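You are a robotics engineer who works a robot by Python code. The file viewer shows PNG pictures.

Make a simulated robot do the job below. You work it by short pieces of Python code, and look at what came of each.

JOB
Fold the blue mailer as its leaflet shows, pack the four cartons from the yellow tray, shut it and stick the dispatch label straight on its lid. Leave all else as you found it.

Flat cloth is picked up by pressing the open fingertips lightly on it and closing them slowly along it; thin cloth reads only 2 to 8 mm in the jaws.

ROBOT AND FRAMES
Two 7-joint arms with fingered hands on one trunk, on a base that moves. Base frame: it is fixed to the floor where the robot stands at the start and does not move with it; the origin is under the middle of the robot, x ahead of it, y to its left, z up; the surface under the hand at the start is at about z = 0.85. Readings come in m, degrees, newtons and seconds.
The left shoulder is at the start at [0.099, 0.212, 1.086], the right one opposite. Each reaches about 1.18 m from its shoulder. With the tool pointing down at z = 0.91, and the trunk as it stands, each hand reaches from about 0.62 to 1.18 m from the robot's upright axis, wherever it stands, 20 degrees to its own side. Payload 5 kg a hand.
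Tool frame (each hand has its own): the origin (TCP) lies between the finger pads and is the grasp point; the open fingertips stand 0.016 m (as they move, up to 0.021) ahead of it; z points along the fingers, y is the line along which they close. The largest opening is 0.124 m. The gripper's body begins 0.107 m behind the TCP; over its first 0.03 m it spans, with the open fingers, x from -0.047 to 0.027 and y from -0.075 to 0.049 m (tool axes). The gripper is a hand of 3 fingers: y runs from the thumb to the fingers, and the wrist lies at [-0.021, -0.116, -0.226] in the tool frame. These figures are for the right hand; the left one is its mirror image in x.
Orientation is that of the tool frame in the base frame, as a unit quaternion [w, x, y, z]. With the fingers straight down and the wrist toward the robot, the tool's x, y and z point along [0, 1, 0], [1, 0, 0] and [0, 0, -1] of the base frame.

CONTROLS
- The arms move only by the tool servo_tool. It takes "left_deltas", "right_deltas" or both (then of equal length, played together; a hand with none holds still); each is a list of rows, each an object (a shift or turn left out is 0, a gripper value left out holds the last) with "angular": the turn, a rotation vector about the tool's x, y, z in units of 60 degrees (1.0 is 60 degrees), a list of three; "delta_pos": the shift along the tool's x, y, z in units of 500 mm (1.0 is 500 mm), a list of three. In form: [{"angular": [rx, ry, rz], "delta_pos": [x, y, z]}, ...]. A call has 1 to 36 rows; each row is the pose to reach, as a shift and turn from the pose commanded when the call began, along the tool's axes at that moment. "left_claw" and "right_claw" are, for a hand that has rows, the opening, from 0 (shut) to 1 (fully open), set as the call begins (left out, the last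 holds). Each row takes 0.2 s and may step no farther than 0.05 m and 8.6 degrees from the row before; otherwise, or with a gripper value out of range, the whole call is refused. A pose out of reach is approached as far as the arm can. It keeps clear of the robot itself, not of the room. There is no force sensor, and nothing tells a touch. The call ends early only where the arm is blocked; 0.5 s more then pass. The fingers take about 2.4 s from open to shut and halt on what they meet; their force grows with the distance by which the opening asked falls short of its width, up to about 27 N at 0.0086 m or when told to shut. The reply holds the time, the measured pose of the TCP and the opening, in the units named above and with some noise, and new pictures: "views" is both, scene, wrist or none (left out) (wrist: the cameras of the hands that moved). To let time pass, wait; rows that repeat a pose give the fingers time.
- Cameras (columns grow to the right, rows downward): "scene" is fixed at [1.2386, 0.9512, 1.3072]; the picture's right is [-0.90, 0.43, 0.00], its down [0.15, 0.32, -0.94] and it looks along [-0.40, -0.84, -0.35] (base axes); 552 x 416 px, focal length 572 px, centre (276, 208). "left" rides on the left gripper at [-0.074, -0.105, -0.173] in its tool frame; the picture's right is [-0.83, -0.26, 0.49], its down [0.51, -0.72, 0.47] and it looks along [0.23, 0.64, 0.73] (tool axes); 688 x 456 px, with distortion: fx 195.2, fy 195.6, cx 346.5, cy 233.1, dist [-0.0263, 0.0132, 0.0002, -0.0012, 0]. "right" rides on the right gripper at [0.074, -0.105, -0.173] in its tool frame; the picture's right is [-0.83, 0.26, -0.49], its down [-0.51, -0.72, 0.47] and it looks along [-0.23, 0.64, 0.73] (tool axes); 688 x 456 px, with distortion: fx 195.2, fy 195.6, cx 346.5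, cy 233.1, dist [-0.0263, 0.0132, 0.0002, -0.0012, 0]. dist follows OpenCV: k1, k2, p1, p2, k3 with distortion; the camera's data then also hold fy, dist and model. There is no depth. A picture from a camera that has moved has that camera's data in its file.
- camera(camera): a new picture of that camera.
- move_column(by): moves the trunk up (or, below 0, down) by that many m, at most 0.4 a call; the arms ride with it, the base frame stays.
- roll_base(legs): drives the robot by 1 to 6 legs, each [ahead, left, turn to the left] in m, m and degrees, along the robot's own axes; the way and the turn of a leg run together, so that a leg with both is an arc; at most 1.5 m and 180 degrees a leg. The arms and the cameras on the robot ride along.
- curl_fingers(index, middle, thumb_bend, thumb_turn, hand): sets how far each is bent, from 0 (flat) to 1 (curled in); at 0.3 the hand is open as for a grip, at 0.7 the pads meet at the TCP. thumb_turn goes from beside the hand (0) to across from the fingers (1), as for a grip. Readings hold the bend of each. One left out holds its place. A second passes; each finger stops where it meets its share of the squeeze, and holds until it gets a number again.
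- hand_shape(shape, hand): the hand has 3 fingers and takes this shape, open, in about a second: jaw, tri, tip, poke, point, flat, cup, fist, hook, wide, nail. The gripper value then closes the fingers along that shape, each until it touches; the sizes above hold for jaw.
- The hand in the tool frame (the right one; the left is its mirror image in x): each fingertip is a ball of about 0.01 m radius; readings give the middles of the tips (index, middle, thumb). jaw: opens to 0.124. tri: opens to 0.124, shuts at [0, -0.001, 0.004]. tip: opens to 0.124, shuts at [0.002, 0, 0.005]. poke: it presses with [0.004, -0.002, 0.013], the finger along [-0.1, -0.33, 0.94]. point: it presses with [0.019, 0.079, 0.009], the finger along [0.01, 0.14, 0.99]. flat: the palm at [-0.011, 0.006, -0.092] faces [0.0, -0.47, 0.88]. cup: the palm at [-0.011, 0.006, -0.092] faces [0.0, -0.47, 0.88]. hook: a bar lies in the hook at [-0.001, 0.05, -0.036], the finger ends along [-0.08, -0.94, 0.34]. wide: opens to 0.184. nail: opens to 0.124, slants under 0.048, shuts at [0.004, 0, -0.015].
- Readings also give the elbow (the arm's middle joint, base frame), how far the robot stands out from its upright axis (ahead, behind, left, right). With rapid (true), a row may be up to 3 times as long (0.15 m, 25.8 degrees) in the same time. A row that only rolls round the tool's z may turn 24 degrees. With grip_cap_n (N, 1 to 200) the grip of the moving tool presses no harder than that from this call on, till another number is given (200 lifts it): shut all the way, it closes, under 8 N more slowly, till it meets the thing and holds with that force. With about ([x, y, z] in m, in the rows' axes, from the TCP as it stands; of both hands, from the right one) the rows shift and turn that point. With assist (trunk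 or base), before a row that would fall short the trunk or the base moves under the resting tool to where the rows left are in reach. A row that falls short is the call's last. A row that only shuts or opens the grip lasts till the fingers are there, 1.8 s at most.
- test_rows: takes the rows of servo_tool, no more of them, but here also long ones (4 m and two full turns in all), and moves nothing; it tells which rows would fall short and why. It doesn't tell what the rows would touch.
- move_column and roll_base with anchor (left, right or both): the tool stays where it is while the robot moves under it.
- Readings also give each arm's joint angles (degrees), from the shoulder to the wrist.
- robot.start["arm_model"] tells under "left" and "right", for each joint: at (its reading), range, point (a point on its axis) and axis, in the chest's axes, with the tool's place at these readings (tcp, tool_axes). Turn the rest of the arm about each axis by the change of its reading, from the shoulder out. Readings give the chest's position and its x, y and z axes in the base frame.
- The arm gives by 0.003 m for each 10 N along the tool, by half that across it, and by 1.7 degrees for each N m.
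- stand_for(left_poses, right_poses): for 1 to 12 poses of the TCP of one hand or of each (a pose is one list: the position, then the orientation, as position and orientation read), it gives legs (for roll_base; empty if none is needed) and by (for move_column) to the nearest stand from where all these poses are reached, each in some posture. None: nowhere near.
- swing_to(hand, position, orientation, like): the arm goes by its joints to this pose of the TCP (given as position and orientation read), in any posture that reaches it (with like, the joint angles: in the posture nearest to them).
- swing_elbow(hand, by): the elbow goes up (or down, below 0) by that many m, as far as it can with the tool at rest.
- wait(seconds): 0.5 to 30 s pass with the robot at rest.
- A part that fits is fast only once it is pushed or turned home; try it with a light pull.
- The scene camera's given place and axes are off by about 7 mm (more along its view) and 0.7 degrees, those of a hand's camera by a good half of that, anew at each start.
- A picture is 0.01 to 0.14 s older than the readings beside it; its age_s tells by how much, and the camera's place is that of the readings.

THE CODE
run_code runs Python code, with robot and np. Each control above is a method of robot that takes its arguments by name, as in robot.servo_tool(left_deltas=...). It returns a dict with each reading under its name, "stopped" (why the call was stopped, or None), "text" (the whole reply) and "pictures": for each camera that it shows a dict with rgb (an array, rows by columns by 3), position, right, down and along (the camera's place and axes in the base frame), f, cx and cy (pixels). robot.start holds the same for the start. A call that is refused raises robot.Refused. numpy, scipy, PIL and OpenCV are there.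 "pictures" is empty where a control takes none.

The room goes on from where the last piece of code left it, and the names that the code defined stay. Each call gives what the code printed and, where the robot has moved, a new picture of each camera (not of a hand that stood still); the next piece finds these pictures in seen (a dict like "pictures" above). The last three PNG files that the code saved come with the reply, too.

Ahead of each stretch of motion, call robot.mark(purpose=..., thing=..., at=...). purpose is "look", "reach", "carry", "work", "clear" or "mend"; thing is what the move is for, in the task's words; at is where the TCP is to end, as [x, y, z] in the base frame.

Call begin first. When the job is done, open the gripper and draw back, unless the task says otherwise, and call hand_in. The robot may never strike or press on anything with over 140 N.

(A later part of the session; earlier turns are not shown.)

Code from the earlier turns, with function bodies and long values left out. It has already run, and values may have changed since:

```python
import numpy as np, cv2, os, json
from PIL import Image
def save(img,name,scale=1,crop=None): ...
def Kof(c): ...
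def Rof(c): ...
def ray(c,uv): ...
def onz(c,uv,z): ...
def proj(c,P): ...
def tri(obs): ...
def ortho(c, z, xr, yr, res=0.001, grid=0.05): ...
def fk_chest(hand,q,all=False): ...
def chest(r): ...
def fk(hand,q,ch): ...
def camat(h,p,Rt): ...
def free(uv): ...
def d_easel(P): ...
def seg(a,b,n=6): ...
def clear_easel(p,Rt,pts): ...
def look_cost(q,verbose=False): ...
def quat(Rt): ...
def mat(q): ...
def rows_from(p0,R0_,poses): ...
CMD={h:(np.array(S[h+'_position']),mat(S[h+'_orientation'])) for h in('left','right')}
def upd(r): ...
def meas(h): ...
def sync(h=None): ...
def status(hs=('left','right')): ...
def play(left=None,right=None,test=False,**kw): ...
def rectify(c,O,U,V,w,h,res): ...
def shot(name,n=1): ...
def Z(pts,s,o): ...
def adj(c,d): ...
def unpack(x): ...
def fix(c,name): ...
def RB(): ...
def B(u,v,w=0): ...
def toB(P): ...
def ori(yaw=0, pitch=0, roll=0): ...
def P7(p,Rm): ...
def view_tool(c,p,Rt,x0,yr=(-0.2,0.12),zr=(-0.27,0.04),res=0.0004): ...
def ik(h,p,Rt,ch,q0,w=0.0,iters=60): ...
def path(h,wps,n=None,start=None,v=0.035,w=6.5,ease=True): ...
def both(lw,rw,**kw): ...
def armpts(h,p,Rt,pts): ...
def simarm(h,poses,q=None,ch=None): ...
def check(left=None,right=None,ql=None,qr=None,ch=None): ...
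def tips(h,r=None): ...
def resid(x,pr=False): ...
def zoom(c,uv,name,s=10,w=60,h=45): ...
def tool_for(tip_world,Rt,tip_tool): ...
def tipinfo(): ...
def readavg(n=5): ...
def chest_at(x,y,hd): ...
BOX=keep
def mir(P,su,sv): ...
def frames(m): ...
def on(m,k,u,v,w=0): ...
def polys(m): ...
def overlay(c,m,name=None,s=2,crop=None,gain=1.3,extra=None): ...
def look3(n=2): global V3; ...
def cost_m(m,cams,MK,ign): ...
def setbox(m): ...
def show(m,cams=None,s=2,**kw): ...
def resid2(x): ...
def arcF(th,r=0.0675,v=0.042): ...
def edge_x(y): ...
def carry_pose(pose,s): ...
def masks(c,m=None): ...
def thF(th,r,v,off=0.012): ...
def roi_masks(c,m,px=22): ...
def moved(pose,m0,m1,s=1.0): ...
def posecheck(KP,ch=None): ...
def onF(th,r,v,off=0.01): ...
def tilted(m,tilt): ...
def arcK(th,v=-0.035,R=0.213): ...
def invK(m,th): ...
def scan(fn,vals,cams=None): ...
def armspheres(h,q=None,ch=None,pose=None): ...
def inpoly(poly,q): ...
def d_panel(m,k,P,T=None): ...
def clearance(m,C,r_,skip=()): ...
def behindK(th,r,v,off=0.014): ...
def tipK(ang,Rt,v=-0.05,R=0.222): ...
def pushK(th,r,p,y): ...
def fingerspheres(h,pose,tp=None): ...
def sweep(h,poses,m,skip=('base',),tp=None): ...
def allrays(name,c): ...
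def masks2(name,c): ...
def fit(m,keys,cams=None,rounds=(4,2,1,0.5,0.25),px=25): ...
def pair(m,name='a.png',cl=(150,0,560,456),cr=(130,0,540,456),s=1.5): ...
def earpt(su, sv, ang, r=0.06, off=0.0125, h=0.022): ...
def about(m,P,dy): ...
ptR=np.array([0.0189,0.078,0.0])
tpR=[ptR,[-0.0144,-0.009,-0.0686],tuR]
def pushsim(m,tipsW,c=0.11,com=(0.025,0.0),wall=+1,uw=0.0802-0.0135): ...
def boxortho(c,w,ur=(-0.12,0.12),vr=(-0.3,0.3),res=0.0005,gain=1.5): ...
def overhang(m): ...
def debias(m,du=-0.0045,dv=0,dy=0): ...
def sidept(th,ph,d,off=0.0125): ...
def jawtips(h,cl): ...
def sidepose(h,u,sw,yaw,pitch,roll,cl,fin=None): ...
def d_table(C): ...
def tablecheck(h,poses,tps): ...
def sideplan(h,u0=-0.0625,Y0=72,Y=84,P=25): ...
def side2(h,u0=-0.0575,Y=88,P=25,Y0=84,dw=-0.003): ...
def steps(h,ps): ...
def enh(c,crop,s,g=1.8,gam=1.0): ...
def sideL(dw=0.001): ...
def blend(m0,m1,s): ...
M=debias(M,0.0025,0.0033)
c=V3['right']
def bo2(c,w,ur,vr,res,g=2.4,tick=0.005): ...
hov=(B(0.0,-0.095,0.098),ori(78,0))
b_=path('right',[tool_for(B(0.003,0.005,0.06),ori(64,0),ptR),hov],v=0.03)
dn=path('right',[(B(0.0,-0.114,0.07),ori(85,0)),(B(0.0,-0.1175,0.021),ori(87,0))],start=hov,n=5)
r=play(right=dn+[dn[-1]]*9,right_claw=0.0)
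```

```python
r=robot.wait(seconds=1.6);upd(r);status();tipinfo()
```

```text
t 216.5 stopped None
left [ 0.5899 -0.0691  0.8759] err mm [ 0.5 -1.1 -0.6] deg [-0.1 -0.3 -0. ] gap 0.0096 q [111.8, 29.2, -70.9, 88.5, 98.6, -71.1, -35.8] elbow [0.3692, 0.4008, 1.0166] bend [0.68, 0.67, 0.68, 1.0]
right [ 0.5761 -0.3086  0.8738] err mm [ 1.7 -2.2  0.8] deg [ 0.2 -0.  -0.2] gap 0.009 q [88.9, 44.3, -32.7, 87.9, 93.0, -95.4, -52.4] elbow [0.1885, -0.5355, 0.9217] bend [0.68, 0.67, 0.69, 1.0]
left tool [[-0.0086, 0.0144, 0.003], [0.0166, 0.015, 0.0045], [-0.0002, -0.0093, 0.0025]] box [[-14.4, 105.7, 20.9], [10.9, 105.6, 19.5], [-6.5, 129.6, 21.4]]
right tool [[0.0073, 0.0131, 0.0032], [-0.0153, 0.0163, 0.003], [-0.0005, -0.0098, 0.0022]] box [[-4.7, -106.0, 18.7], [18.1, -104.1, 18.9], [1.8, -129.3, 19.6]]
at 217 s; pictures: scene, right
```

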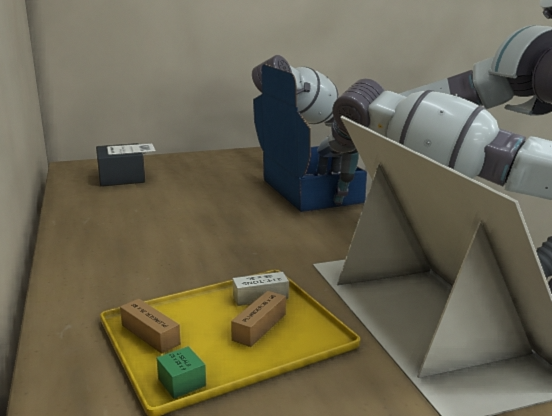

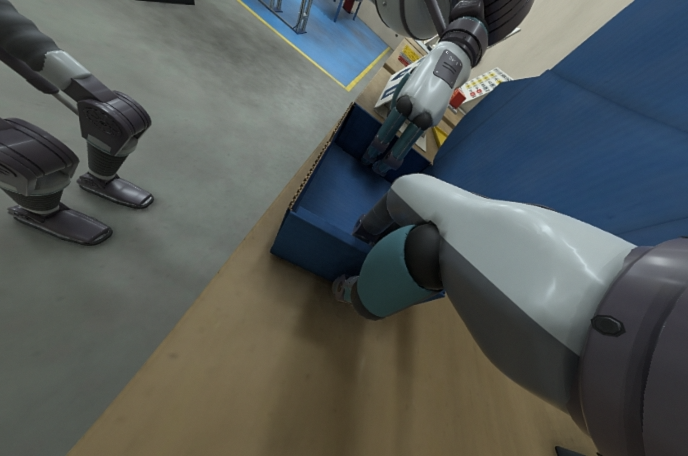

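```python
def wingpt(sv,al,along=0.055,rho=0.047,beta=0,off=0.0125):
    a=np.radians(al);b=np.radians(beta)
    f=rho*np.sin(a)-off*np.cos(a);s=0.110+rho*np.cos(a)+off*np.sin(a)   # f: toward the lid's inner side
    return B(0.0802-along*np.sin(b)-f*np.cos(b),sv*s,0.0738+along*np.cos(b)-f*np.sin(b))
def wingplan(h,cl=0.4,amax=97):
    sv=-1 if h=='right' else 1;tp=jawtips(h,cl)[0];c='W'+h[0].upper()
    pre=[tool_for(B(0.06,sv*0.205,0.132),ori(-sv*58,2),tp),tool_for(B(0.105,sv*0.195,0.13),ori(-sv*52,0),tp),tool_for(wingpt(sv,-10),ori(-sv*50,0),tp)]
    K_=[(0,5,50,0),(13,9,50,2),(28,10,51,5),(44,9,53,9),(60,7,55,13),(76,5,57,16),(89,3,58,18),(amax,2,58,18),(amax,2,58,18)]
    ps=[tool_for(wingpt(sv,a,beta=b),ori(-sv*y,p),tp) for a,b,y,p in K_]
    return pre,ps,[dict(M,**{c:k[0],'lid':k[1]}) for k in K_]
pre,wps,wms=wingplan('right')
pr=CMD['right'];pl=CMD['left'];up=lambda p,d:(p[0]+[0,0,d],p[1])
b_=[up(pr,0.0),up(pr,0.003),up(pr,0.015)]+path('right',[up(pr,0.06),(B(0.005,-0.135,0.108),ori(76,1))]+pre,start=up(pr,0.015),v=0.032,ease=False)
pinLup=(B(-0.02,0.005,0.06),ori(-72,4))
a_=[up(pl,0.0),up(pl,0.003),up(pl,0.015)]+path('left',[up(pl,0.06),(B(-0.01,0.095,0.104),ori(-84,1)),(B(-0.018,0.035,0.10),ori(-76,3)),pinLup],start=up(pl,0.015),n=len(b_)-3,ease=False)
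sweep('right',b_,M,tp=jawtips('right',0.35));sweep('left',a_,M,tp=jawtips('left',0.25))
pinL=(B(-0.02,0.0,0.0),ori(-72,4))
sweep('right',wps,wms,tp=jawtips('right',0.4));check(a_+[pinL],b_+wps);steps('right',b_+wps)
sweep('left',[(B(-0.02,0.0,0.013),ori(-72,4))]*3,[wms[1],wms[3],wms[-1]],tp=jawtips('left',0))
play(a_,b_+wps,test=True);
```

```text
right [(0.014, 'IR', 18), (0.014, 'IR', 18), (0.014, 'IR', 18), (0.014, 'IR', 18), (0.012, 'IR', 18), (0.012, 'PR', 18), (0.021, 'PR', 17), (0.017, 'WR', 21), (0.015, 'WR', 21), (0.025, 'WR', 20), (0.014, 'WR', 20), (0.015, 'WR', 20), (0.007, 'WR', 20)]
left [(0.005, 'IL', 18), (0.005, 'IL', 18), (0.005, 'IL', 18), (0.005, 'IL', 18), (0.005, 'IL', 18), (0.013, 'IL', 18), (0.011, 'PL', 19), (0.012, 'PL', 19), (0.024, 'IL', 19), (0.039, 'IL', 19), (0.047, 'F', 19), (0.043, 'F', 19), (0.042, 'F', 19)]
right [(0.001, 'WR', 17), (0.001, 'WR', 17), (0.001, 'WR', 17), (0.001, 'WR', 17), (0.001, 'WR', 17), (0.0, 'WR', 17), (0.0, 'WR', 17), (-0.0, 'WR', 17), (-0.0, 'WR', 17)]
left n 22 err 0.0 margin 37 easel 0.077 @ 0 wall 0.583 table 0.039 q end [105.  21. -67.  93.  77. -65.  -8.] elbow [0.38 0.33 0.96]
right n 22 err 0.0 margin 25 easel 0.395 @ 1 wall 0.111 table 0.032 q end [ 90.  60. -35.  96. 102. -67. -31.] elbow [ 0.11 -0.61  0.98]
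arm-arm 0.05 @ 0
steps [(0.0, 0.0), (0.003, 0.0), (0.012, 0.0), (0.033, 0.0), (0.021, 3.1), (0.019, 6.1), (0.023, 5.1), (0.038, 4.6), (0.038, 4.6), (0.024, 4.6), (0.031, 4.4), (0.019, 3.3), (0.035, 1.4), (0.013, 0.0), (0.015, 2.0), (0.014, 3.2), (0.012, 4.5), (0.011, 4.5), (0.012, 3.6), (0.01, 2.2), (0.007, 0.0), (0.0, 0.0)]
left [(0.038, 'F', 22), (0.038, 'F', 22), (0.038, 'F', 22)]
every row is in reach
left fingertips at the last pose, as now bent (base frame): [[0.561, -0.199, 0.908], [0.585, -0.195, 0.907], [0.564, -0.174, 0.908]]
right fingertips at the last pose, as now bent (base frame): [[0.591, -0.328, 0.979], [0.612, -0.34, 0.981], [0.584, -0.35, 0.974]]
at 217 s; pictures: scene
```

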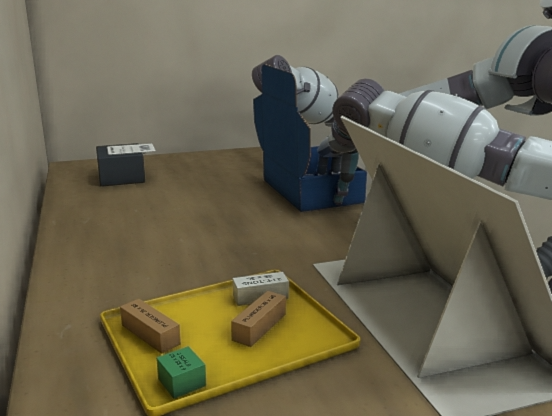

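```python
b_=[up(pr,0.0),up(pr,0.003),up(pr,0.015)]+path('right',[up(pr,0.06),(B(0.005,-0.135,0.108),ori(76,1))]+pre[:2],start=up(pr,0.015),v=0.032,ease=False)
pinLup=(B(-0.02,-0.015,0.07),ori(-72,4))
a_=[up(pl,0.0),up(pl,0.003),up(pl,0.015)]+path('left',[up(pl,0.06),(B(-0.01,0.095,0.104),ori(-84,1)),(B(-0.018,0.03,0.10),ori(-76,3)),pinLup],start=up(pl,0.015),n=len(b_)-3,ease=False)
robot.mark(purpose='reach',thing='blue mailer',at=b_[-1][0].tolist())
r=play(a_,b_,left_claw=0.25,right_claw=0.4);status()
look3(5)
M=fit(M,['x','y','yaw','lid'],px=20);setbox(M);tipinfo();pair(M,'a.png')
print(toB(V3['left']['position']),toB(V3['right']['position']))
Image.fromarray(np.c_[bo2(V3['left'],0,(-0.09,0.09),(0.085,0.14),0.0002,tick=0.01).transpose(2,0,1),bo2(V3['left'],0,(-0.09,0.09),(-0.14,-0.085),0.0002,tick=0.01).transpose(2,0,1),bo2(V3['right'],0,(-0.09,0.09),(0.085,0.14),0.0002,tick=0.01).transpose(2,0,1)].transpose(1,2,0)).save('b.png')
```

```text
t 221.2 stopped None
left [ 0.5645 -0.2043  0.9201] err mm [ 0.7 -1.8 -1.9] deg [-0.  -0.  -0.2] gap 0.0307 q [116.2, 20.4, -74.1, 91.7, 85.2, -61.8, -5.1] elbow [0.3953, 0.3332, 1.0452] bend [0.6, 0.6, 0.6, 1.0]
right [ 0.6546 -0.4247  0.9922] err mm [ 0.4 -0.2  0.4] deg [-0.3  0.1  0.2] gap 0.0514 q [101.2, 46.1, -31.4, 76.1, 81.5, -92.3, -31.6] elbow [0.2108, -0.5507, 0.9926] bend [0.54, 0.54, 0.53, 1.0]
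fit 3452 {'x': 0.5856, 'y': -0.1907, 'yaw': -4.4, 'lid': -2.5}
left tool [[-0.0087, 0.0244, 0.0047], [0.0167, 0.0251, 0.0051], [0.0, -0.0256, 0.0028]] box [[-21.0, -41.3, 65.1], [3.5, -34.6, 64.8], [-27.4, 9.0, 63.5]]
right tool [[0.0081, 0.035, 0.0054], [-0.0161, 0.0353, 0.0043], [-0.0001, -0.0359, 0.0036]] box [[102.3, -195.7, 134.6], [121.4, -210.5, 135.7], [64.5, -256.2, 136.8]]
[-0.12651676  0.07532602  0.23949437] [-0.02770553 -0.25946609  0.31227459]
at 221 s; pictures: scene, right, left, a.png, b.png
```

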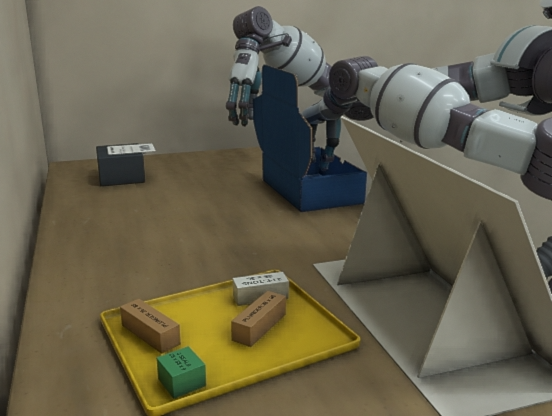

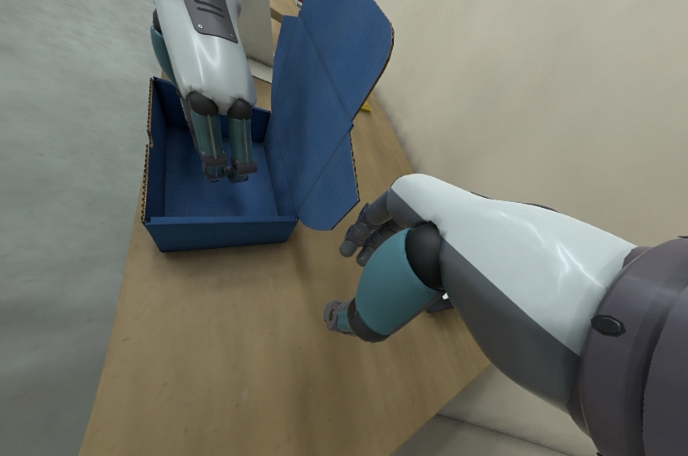

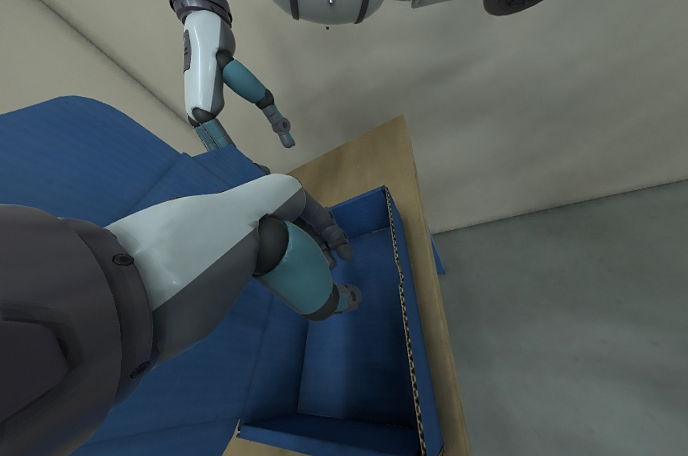

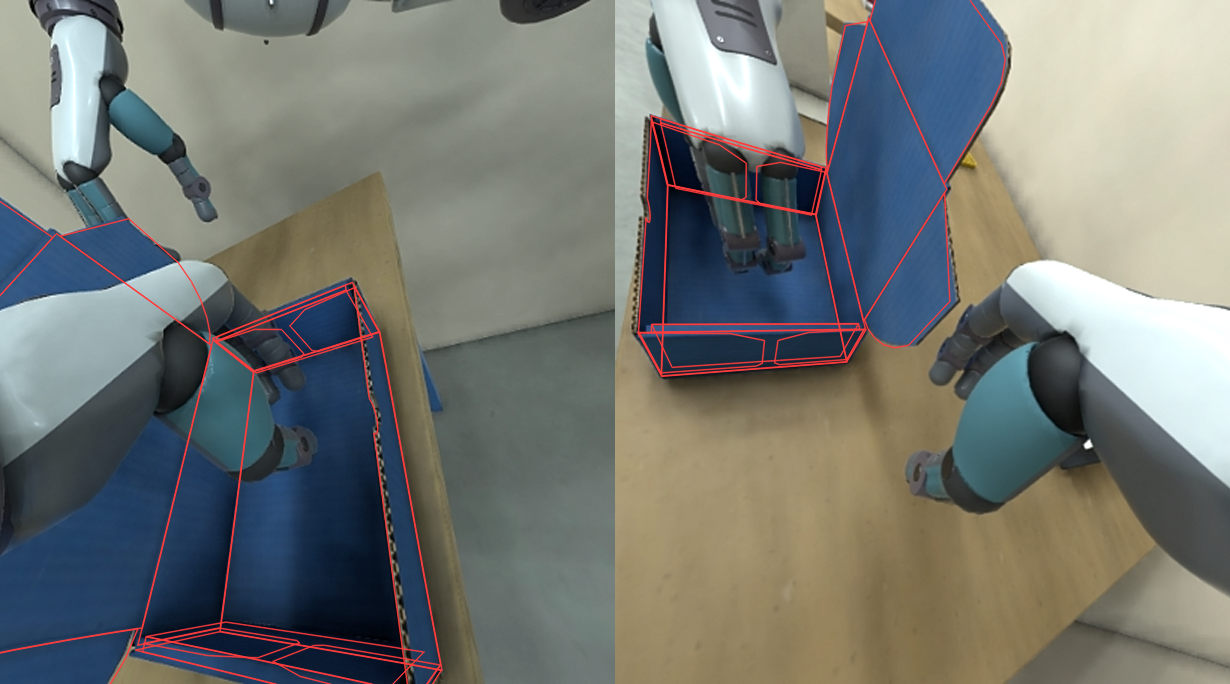

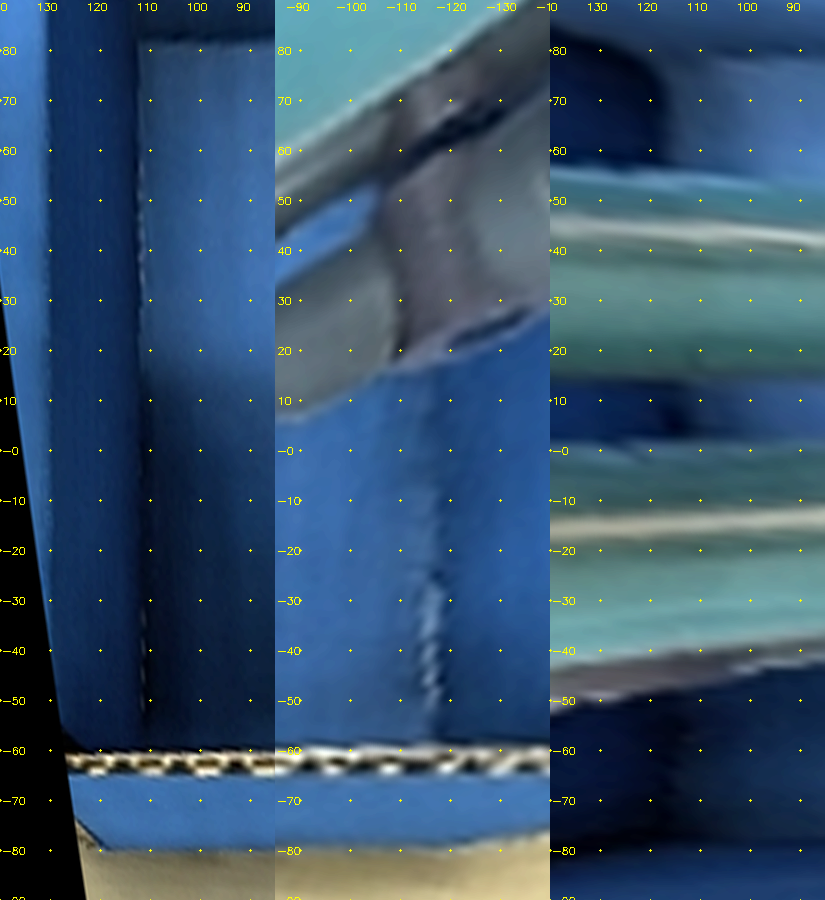

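```python
pre,wps,wms=wingplan('right')
RL=ori(-72,4)
a_=[(B(-0.02,-0.018,w),RL) for w in(0.06,0.046,0.033,0.022,0.013,0.005,0.001)]
b_=path('right',[pre[2]],n=7)+wps
bk=[tool_for(wingpt(-1,a,beta=2),ori(58,p),jawtips('right',0.4)[0]) for a,p in((78,16),(58,14),(42,12))]
robot.mark(purpose='work',thing='blue mailer',at=wps[-1][0].tolist())
r=play(a_,b_[:7],left_claw=0.0);status();tipinfo()
```

```text
t 223.9 stopped None
left [ 0.5651 -0.2078  0.8678] err mm [ 0.9 -0.7 14.8] deg [-0.  -0.2  0.1] gap 0.0 q [112.6, 20.3, -76.2, 91.5, 81.4, -58.6, -4.6] elbow [0.388, 0.3277, 1.0175] bend [0.71, 0.72, 0.73, 1.0]
right [ 0.6566 -0.3853  0.9908] err mm [ 0.9 -2.3  0.2] deg [-0.4 -0.1  0.4] gap 0.0514 q [100.7, 45.0, -33.0, 79.4, 80.3, -90.5, -26.9] elbow [0.2196, -0.5411, 0.9908] bend [0.54, 0.54, 0.53, 1.0]
left tool [[-0.0124, 0.0027, 0.0038], [0.016, 0.0013, 0.0029], [0.0015, -0.0037, 0.0019]] box [[-29.9, -25.3, 12.2], [-3.4, -15.1, 13.1], [-18.7, -14.8, 13.6]]
right tool [[0.0081, 0.035, 0.0054], [-0.0161, 0.0353, 0.0043], [-0.0001, -0.0359, 0.0036]] box [[101.9, -156.5, 133.2], [120.7, -171.7, 134.5], [62.9, -216.3, 135.3]]
at 224 s; pictures: scene, right, left
```

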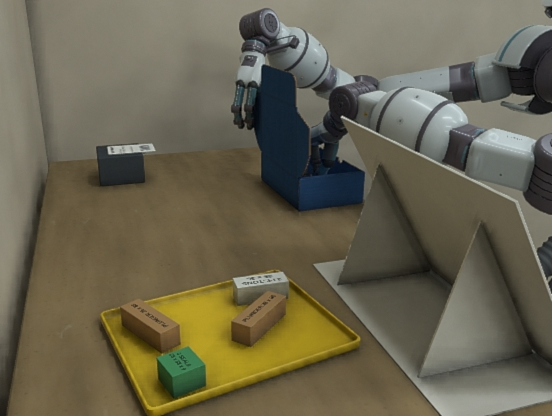

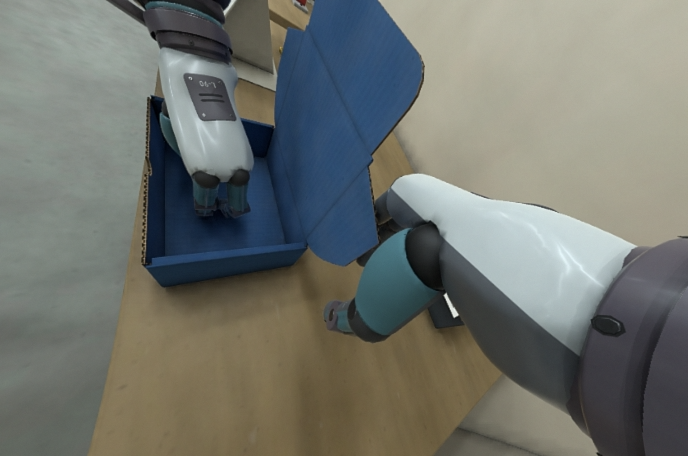

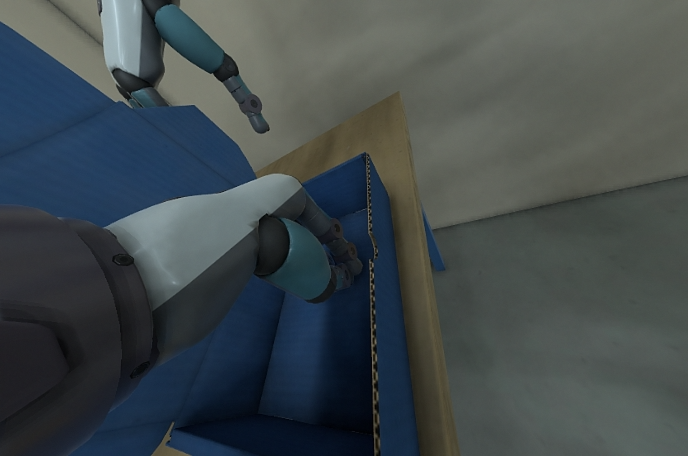

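```python
r=play([(B(-0.02,-0.018,0.004),RL)],wps);status();tipinfo()
look3(2)
M2=fit(dict(M,WR=90,lid=3),['x','y','yaw','lid','WR'],px=25);pair(M2,'a.png');overlay(V3['scene'],M2,'b.png',4,(220,30,400,230))
```

```text
t 226.2 stopped None
left [ 0.565  -0.2081  0.8679] err mm [ 0.8 -1.  11.9] deg [-0.  -0.2  0.1] gap 0.0 q [112.6, 20.3, -76.1, 91.6, 81.4, -58.7, -4.5] elbow [0.388, 0.3277, 1.0175] bend [0.71, 0.72, 0.73, 1.0]
right [ 0.5934 -0.3484  0.9771] err mm [ 1.4 -4.8 -0.5] deg [ 0.1  0.  -0.3] gap 0.0502 q [82.7, 50.9, -19.4, 94.6, 93.8, -77.4, -31.4] elbow [0.1315, -0.5759, 0.9239] bend [0.55, 0.54, 0.54, 1.0]
left tool [[-0.0124, 0.0027, 0.0038], [0.016, 0.0013, 0.0029], [0.0015, -0.0037, 0.0019]] box [[-30.0, -25.6, 12.3], [-3.5, -15.4, 13.2], [-18.8, -15.1, 13.7]]
right tool [[0.0081, 0.0334, 0.0052], [-0.0161, 0.0353, 0.0043], [-0.0001, -0.0359, 0.0036]] box [[30.9, -124.1, 130.5], [52.2, -135.8, 131.9], [2.4, -184.6, 110.6]]
fit 2021 {'x': 0.5868, 'y': -0.1964, 'yaw': -4.1, 'lid': 13.0, 'WR': 95.0}
at 226 s; pictures: scene, right, a.png, b.png
```

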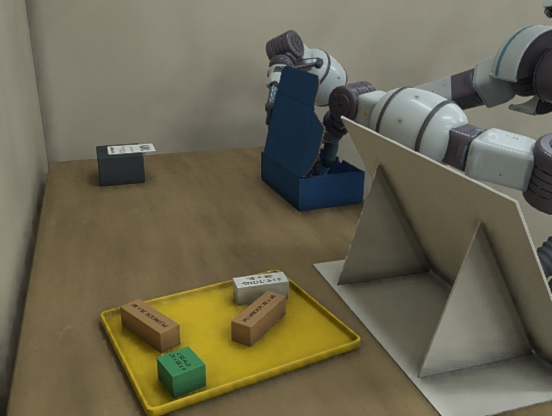

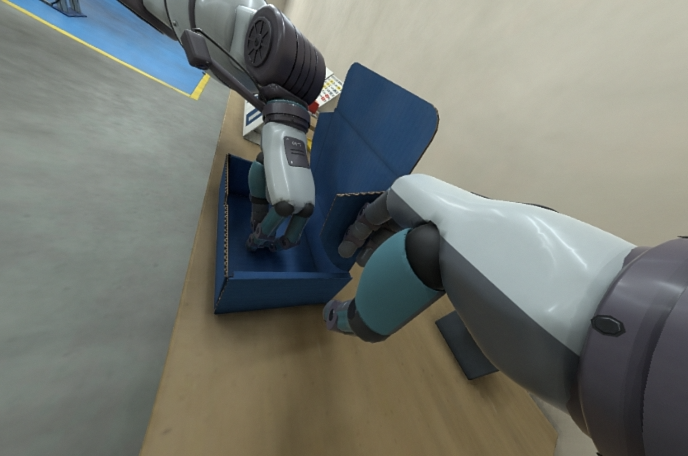

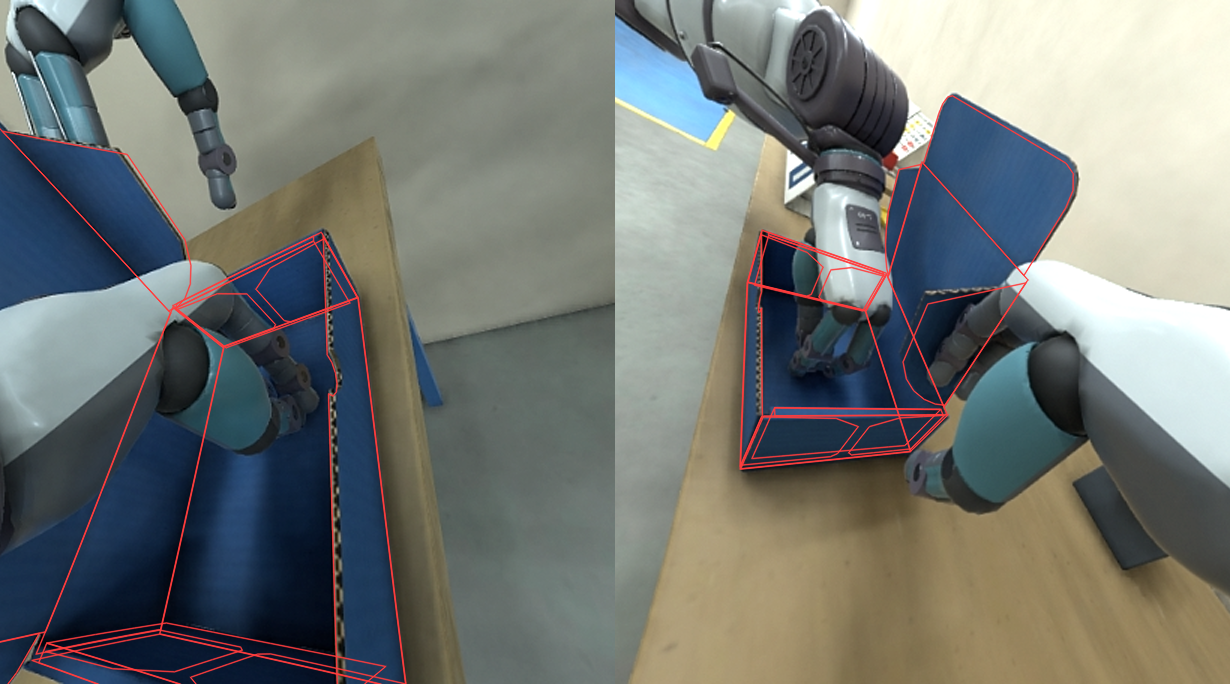

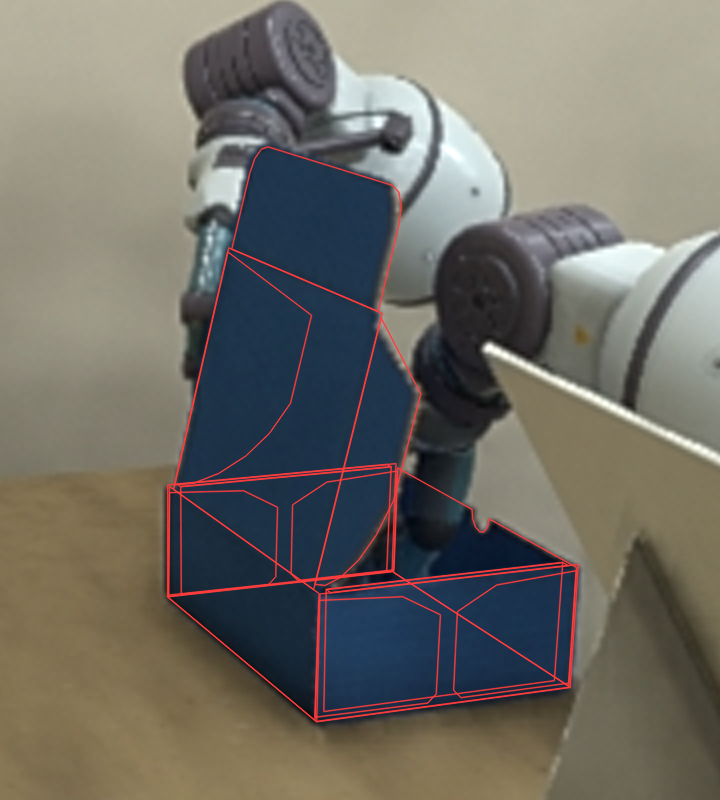

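```python
M=dict(M2,lid=0,WR=56);setbox(M)
def flappt(al,beta,r=0.04,v=0,off=0):
    b=np.radians(beta);a=np.radians(beta+al)
    return B(0.0802-0.1535*np.sin(b)-r*np.sin(a)+off*np.cos(a),v,0.0738+0.1535*np.cos(b)+r*np.cos(a)+off*np.sin(a))
def handhand(lp,rp,tl,tr):
    out=[];n=max(len(lp),len(rp));lp=list(lp)+[lp[-1]]*(n-len(lp));rp=list(rp)+[rp[-1]]*(n-len(rp))
    for A,Bq in zip(simarm('left',lp),simarm('right',rp)):
        C1,r1=armspheres('left',A[0]);C2,r2=fingerspheres('left',A[4:6],tl);CL=np.r_[C1,C2];rL=np.r_[r1,r2]
        C1,r1=armspheres('right',Bq[0]);C2,r2=fingerspheres('right',Bq[4:6],tr);CR=np.r_[C1,C2];rR=np.r_[r1,r2]
        D=np.linalg.norm(CL[:,None]-CR[None],axis=2)-rL[:,None]-rR[None];i,j=np.unravel_index(D.argmin(),D.shape);out.append((round(float(D.min()),3),int(i),int(j)))
    print('hand-hand',out)
def flapplan(v=-0.07,yaw=0,amax=100,b0=0):
    K_=[(0,b0,18),(10,b0,26),(21,b0-1,34),(33,b0-2,42),(45,b0-3,50),(57,b0-4,58),(68,b0-5,66),(79,b0-6,74),(89,b0-7,81),(amax-3,b0-8,87),(amax,b0-8,90)]
    ps=[tool_for(flappt(a,b,v=v),ori(yaw,p),[0,0,0.004]) for a,b,p in K_]
    return ps,[dict(M,T=k[0],lid=k[1]) for k in K_]
fps,fms=flapplan()
tp0=jawtips('right',0.4)[0]
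bk=[tool_for(wingpt(-1,a,beta=b),ori(58,p),tp0) for a,b,p in((76,6,16),(54,3,14))]
go=path('right',[tool_for(B(0.06,-0.18,0.19),ori(46,14),tp0),(B(0.055,-0.17,0.29),ori(26,16)),(B(0.066,-0.10,0.318),ori(8,18)),(B(0.07,-0.07,0.306),ori(0,18))],start=bk[-1],v=0.04)
allp=bk+go+fps
res=check(None,allp);steps('right',allp)
for x in res['right'][0][::2]: print(x[0].round(),round(x[1],4),x[2][3].round(2),x[2][5].round(2))
sweep('right',go,M,tp=jawtips('right',0.4));sweep('right',fps,fms,skip=('T',),tp=jawtips('right',0.0))
pl=meas('left');handhand([pl],go+fps,jawtips('left',0),jawtips('right',0.0))
sweep('left',[pl]*4,[fms[3],fms[6],fms[8],fms[-1]],tp=jawtips('left',0))
play(right=allp,test=True);
```

```text
right n 23 err 0.0 margin 18 easel 0.372 @ 22 wall 0.119 table -0.188 q end [ 57.  31. -17. 118. -63. -28.  85.] elbow [ 0.07 -0.44  0.73]
arm-arm 0.014 @ 20
steps [(0.023, 2.0), (0.021, 2.0), (0.026, 3.9), (0.027, 4.6), (0.031, 5.8), (0.042, 7.0), (0.043, 7.7), (0.031, 7.7), (0.031, 7.0), (0.025, 5.8), (0.018, 4.6), (0.017, 3.9), (0.036, 0.0), (0.008, 8.0), (0.005, 8.0), (0.006, 8.0), (0.006, 8.0), (0.007, 8.0), (0.007, 8.0), (0.007, 8.0), (0.007, 7.0), (0.006, 6.0), (0.002, 3.0)]
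[ 86.  54. -25.  92.  97. -76. -34.] 0.0 [ 0.13 -0.59  0.95] [ 0.51 -0.52  1.16]
[ 94.  57. -33.  89.  98. -75. -32.] 0.0 [ 0.13 -0.6   0.99] [ 0.52 -0.54  1.19]
[100.  60. -36.  91.  94. -73. -20.] 0.0 [ 0.12 -0.61  1.02] [ 0.5  -0.53  1.25]
[110.  58. -41.  95.  81. -73.   3.] 0.0 [ 0.15 -0.61  1.06] [ 0.48 -0.47  1.32]
[116.  54. -47. 101.  66. -77.  25.] 0.0 [ 0.18 -0.59  1.09] [ 0.47 -0.38  1.35]
[120.  50. -52. 104.  56. -83.  40.] 0.0 [ 0.21 -0.57  1.1 ] [ 0.47 -0.31  1.34]
[118.  50. -56. 106.  50. -83.  47.] 0.0 [ 0.21 -0.56  1.09] [ 0.48 -0.28  1.3 ]
[109.  54. -52. 117.  34. -74.  54.] 0.0 [ 0.18 -0.58  1.04] [ 0.43 -0.28  1.24]
[ 95.  56. -46. 124.  12. -65.  61.] 0.0 [ 0.14 -0.59  0.99] [ 0.39 -0.27  1.17]
[ 79.  53. -37. 126. -14. -55.  69.] 0.0 [ 0.11 -0.58  0.91] [ 0.38 -0.27  1.08]
[ 64.  43. -26. 122. -41. -41.  77.] 0.0 [ 0.09 -0.52  0.81] [ 0.4  -0.27  1.01]
[ 57.  31. -17. 118. -63. -28.  85.] 0.0 [ 0.07 -0.44  0.73] [ 0.41 -0.28  0.96]
right [(0.015, 'WR', 20), (0.03, 'WR', 17), (0.037, 'WR', 17), (0.045, 'WR', 17), (0.04, 'T', 17), (0.028, 'T', 17), (0.023, 'T', 17), (0.024, 'T', 17), (0.024, 'T', 17), (0.021, 'T', 18)]
right [(0.029, 'lid', 19), (0.029, 'lid', 19), (0.029, 'lid', 19), (0.029, 'lid', 19), (0.029, 'lid', 19), (0.03, 'lid', 19), (0.029, 'lid', 17), (0.029, 'lid', 17), (0.028, 'lid', 17), (0.028, 'lid', 19), (0.027, 'lid', 19)]
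hand-hand [(0.125, 14, 17), (0.143, 14, 17), (0.157, 14, 17), (0.172, 14, 17), (0.186, 14, 17), (0.191, 14, 17), (0.187, 12, 19), (0.18, 12, 19), (0.171, 12, 19), (0.159, 12, 19), (0.134, 12, 19), (0.122, 0, 15), (0.109, 0, 15), (0.098, 0, 15), (0.089, 0, 15), (0.069, 15, 15), (0.048, 15, 15), (0.037, 15, 15), (0.04, 15, 15), (0.05, 12, 16), (0.044, 13, 10)]
left [(0.037, 'F', 22), (0.029, 'T', 0), (0.025, 'T', 0), (0.028, 'T', 0)]
every row is in reach
right fingertips at the last pose, as now bent (base frame): [[0.645, -0.262, 1.112], [0.643, -0.287, 1.113], [0.642, -0.271, 1.042]]
at 226 s; pictures: scene
```

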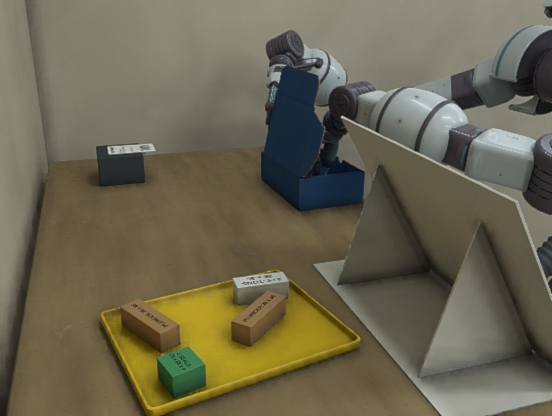

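```python
robot.mark(purpose='reach',thing='blue mailer',at=fps[0][0].tolist())
r=play(right=bk+go);status()
look3(2)
M=fit(M,['x','y','yaw','lid','WR','T'],px=25);setbox(M);tipinfo();pair(M,'a.png');overlay(V3['scene'],M,'b.png',4,(220,30,400,230))
```

```text
t 229.7 stopped None
left [ 0.5651 -0.208   0.8678] err mm [ 0.9 -0.9 11.8] deg [-0.1 -0.1 -0.1] gap 0.0 q [112.6, 20.3, -76.0, 91.6, 81.4, -58.6, -4.5] elbow [0.3924, 0.3311, 1.0169] bend [0.71, 0.72, 0.73, 1.0]
right [ 0.6517 -0.2727  1.1585] err mm [ 0.1 -1.5  0.5] deg [-0.2 -0.3 -0.3] gap 0.0488 q [109.6, 41.5, -37.7, 104.9, 43.9, -94.1, 38.1] elbow [0.2541, -0.5198, 1.0338] bend [0.54, 0.54, 0.53, 1.0]
fit 2842 {'x': 0.5838, 'y': -0.1954, 'yaw': -5.2, 'lid': 2.5, 'WR': 65.5, 'T': 1.0}
left tool [[-0.0124, 0.0027, 0.0038], [0.016, 0.0013, 0.0029], [0.0006, -0.0037, 0.0007]] box [[-28.3, -21.0, 12.2], [-1.8, -10.5, 13.0], [-18.1, -10.6, 14.8]]
right tool [[0.0084, 0.0349, 0.0051], [-0.0154, 0.0343, 0.0046], [-0.0001, -0.0359, 0.0036]] box [[109.2, -61.9, 312.6], [108.8, -85.7, 313.0], [41.7, -71.4, 291.8]]
at 230 s; pictures: scene, right, a.png, b.png
```

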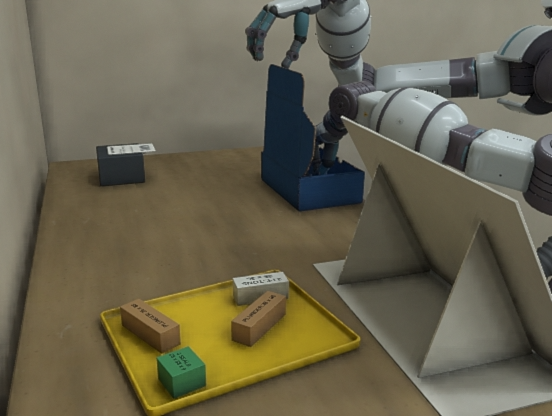

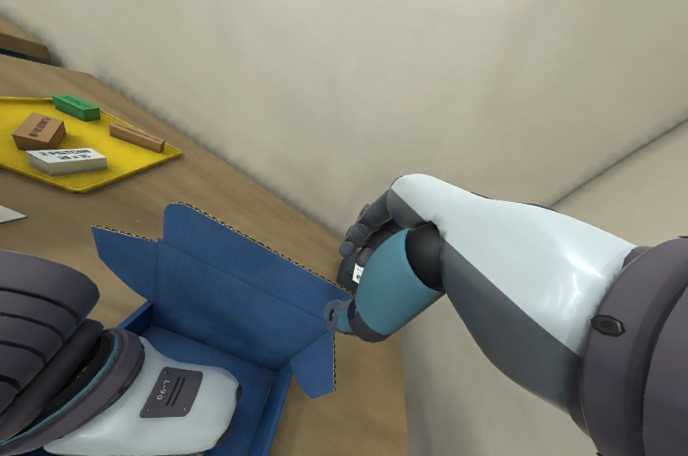

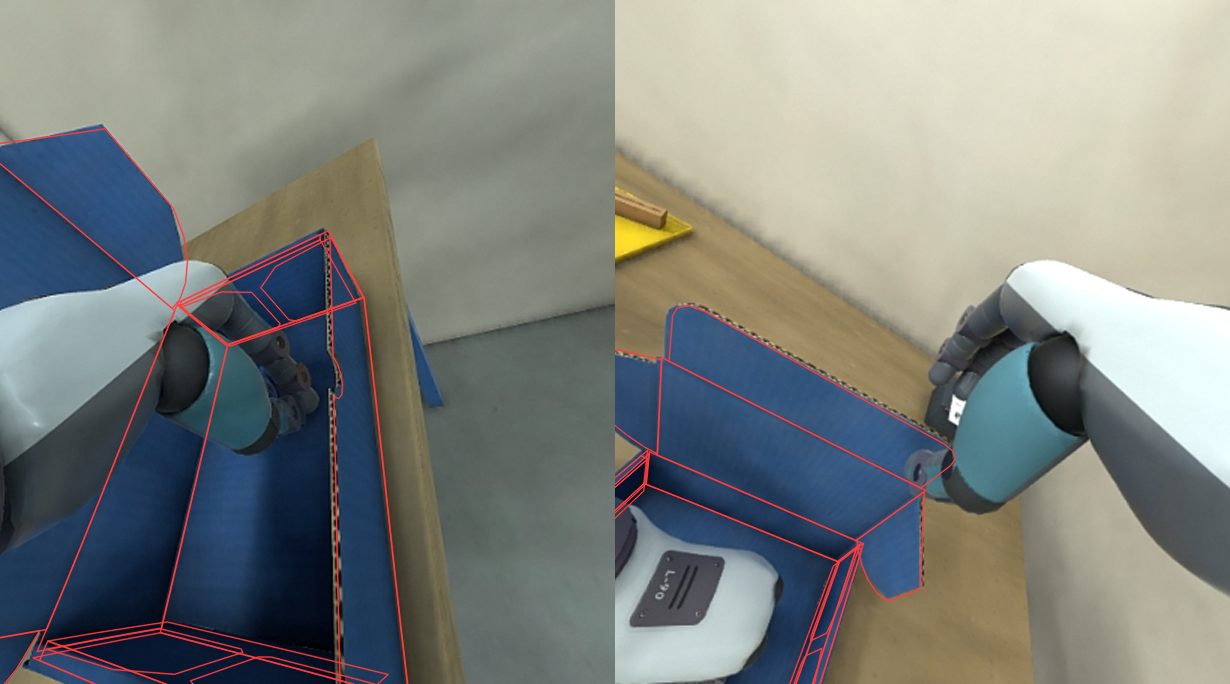

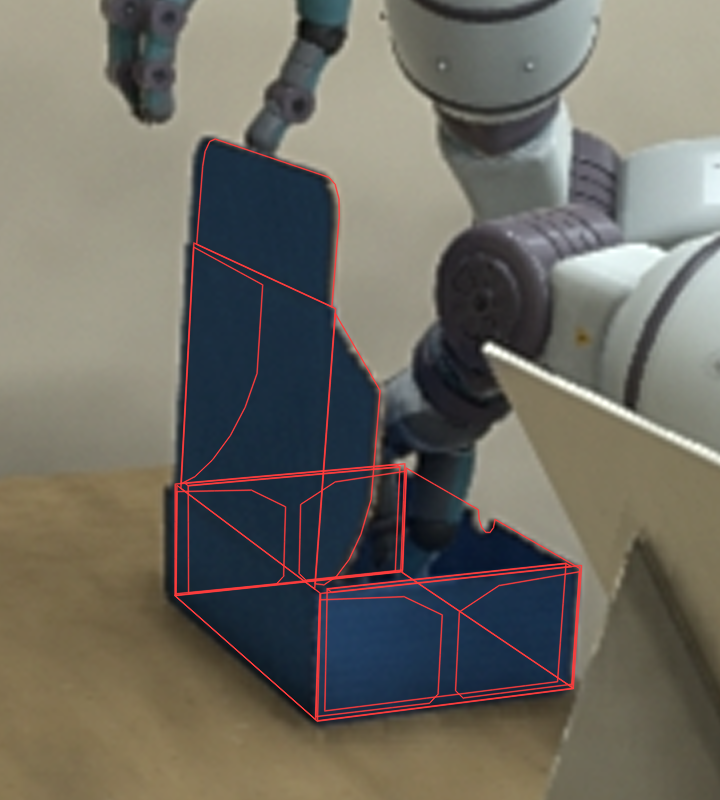

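```python
RT1=fix(shot('right',8),'right')
M=dict(M,x=0.585,yaw=-4.7);setbox(M)
fps,fms=flapplan(v=-0.068,b0=2.5)
dn=path('right',[fps[0]],n=3)
r=play(right=dn+[dn[-1]]*5,right_claw=0.0);status(('right',));tipinfo()
```

```text
t 231.8 stopped None
right [ 0.6485 -0.2702  1.1247] err mm [-1.2 -1.2  1.8] deg [-0.1 -0.1  0. ] gap 0.0 q [106.1, 42.3, -37.8, 107.2, 42.2, -92.8, 39.8] elbow [0.2424, -0.5256, 1.0123] bend [0.69, 0.7, 0.69, 1.0]
left tool [[-0.0124, 0.0027, 0.0038], [0.016, 0.0013, 0.0029], [0.0006, -0.0037, 0.0007]] box [[-29.7, -21.0, 12.2], [-3.2, -10.7, 13.0], [-19.5, -10.6, 14.8]]
right tool [[0.0071, 0.0072, 0.0062], [-0.0162, 0.0069, 0.005], [0.0003, -0.0145, 0.0051]] box [[78.2, -62.2, 269.0], [77.5, -85.5, 270.1], [57.2, -69.0, 263.3]]
at 232 s; pictures: scene, right
```

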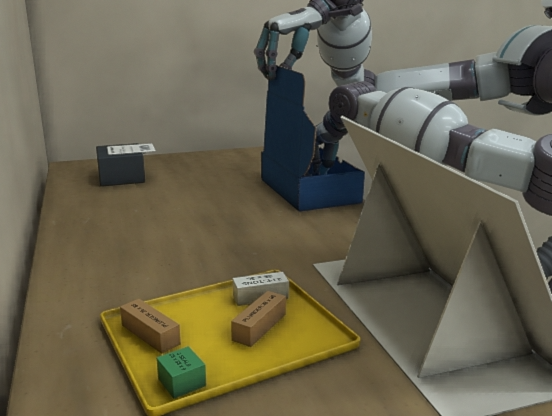

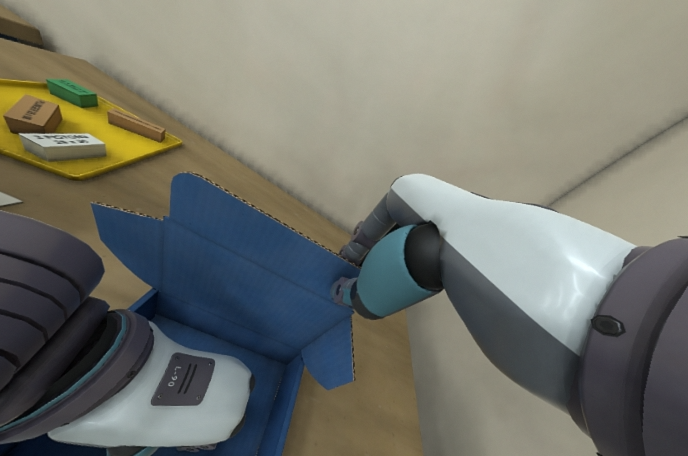

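```python
robot.mark(purpose='work',thing='blue mailer',at=fps[-1][0].tolist())
r=play(right=fps[1:5]);status();tipinfo()
look3(2)
M2=fit(fms[4],['lid','T'],px=25);pair(M2,'a.png');overlay(V3['scene'],M2,'b.png',4,(220,30,400,230))
```

```text
t 233.0 stopped None
left [ 0.565  -0.2082  0.8677] err mm [ 0.8 -1.1 11.7] deg [-0.2 -0.4  0.1] gap 0.0 q [112.6, 20.4, -76.0, 91.6, 81.3, -58.6, -4.5] elbow [0.3916, 0.3308, 1.0151] bend [0.71, 0.72, 0.73, 1.0]
right [ 0.6258 -0.2686  1.1172] err mm [-3.9 -1.3  6.8] deg [-0.4 -0.  -0.2] gap 0.0 q [88.3, 50.6, -35.2, 125.4, 12.0, -69.6, 53.3] elbow [0.153, -0.5714, 0.9377] bend [0.7, 0.7, 0.69, 1.0]
left tool [[-0.0124, 0.0027, 0.0038], [0.016, 0.0013, 0.0029], [0.0006, -0.0037, 0.0007]] box [[-29.7, -21.1, 12.1], [-3.2, -10.8, 13.0], [-19.5, -10.7, 14.7]]
right tool [[0.011, 0.0064, 0.0051], [-0.0139, 0.0078, 0.0049], [-0.0009, -0.0111, 0.0035]] box [[54.7, -58.6, 266.8], [55.4, -83.5, 268.1], [42.2, -70.5, 254.4]]
fit 2010 {'lid': 5.0, 'T': 24.5}
at 233 s; pictures: scene, right, a.png, b.png
```

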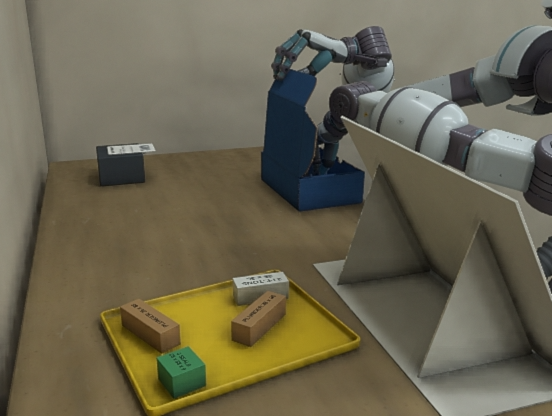

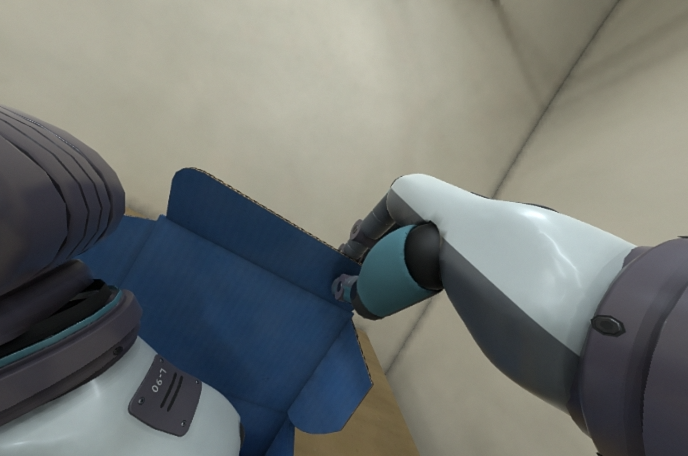

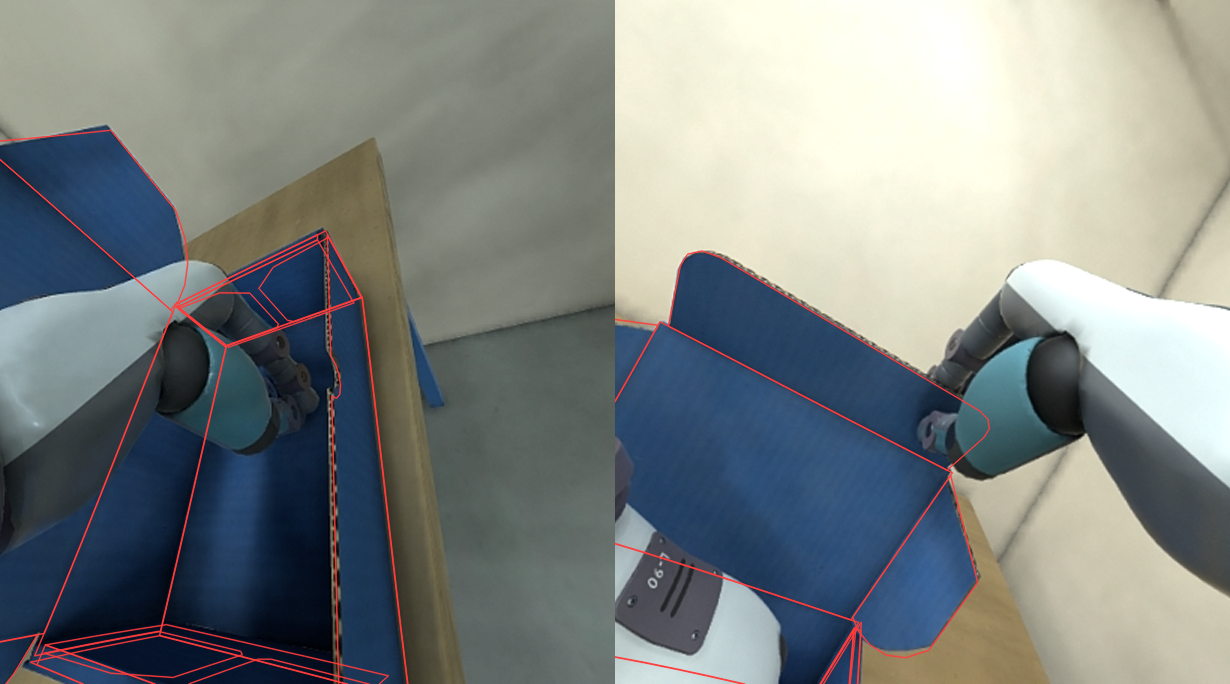

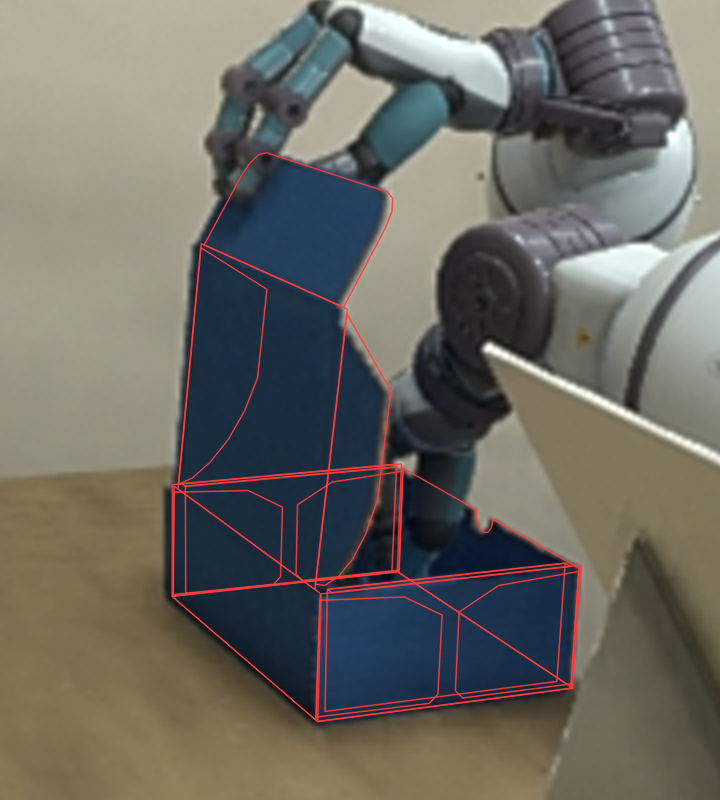

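```python
r=play(right=fps[5:]);status();tipinfo()
look3(2)
M2=fit(dict(fms[-1],T=92),['lid','T'],px=25);pair(M2,'a.png');overlay(V3['scene'],M2,'b.png',4,(220,30,400,230))
```

```text
t 234.6 stopped None
left [ 0.565  -0.2082  0.8677] err mm [ 0.8 -1.1 11.7] deg [-0.2 -0.2 -0. ] gap 0.0 q [112.6, 20.4, -76.0, 91.6, 81.3, -58.5, -4.5] elbow [0.3909, 0.329, 1.0152] bend [0.71, 0.72, 0.74, 1.0]
right [ 0.6284 -0.2672  1.0816] err mm [-1.9  0.2  6.1] deg [-0.4 -0.3 -0. ] gap 0.0 q [59.2, 38.3, -23.5, 119.5, -63.7, -36.0, 90.7] elbow [0.0737, -0.4939, 0.7689] bend [0.7, 0.7, 0.69, 1.0]
left tool [[-0.0124, 0.0027, 0.0038], [0.016, 0.0013, 0.0029], [0.0013, -0.0031, 0.0006]] box [[-29.7, -21.1, 12.1], [-3.2, -10.8, 13.0], [-18.6, -11.1, 14.9]]
right tool [[0.0099, 0.0071, 0.0043], [-0.0139, 0.0078, 0.0049], [-0.0009, -0.0103, 0.0032]] box [[53.4, -58.0, 236.7], [54.0, -81.8, 237.5], [52.4, -68.9, 219.3]]
fit 1578 {'lid': -6.5, 'T': 92.5}
at 235 s; pictures: scene, right, a.png, b.png
```

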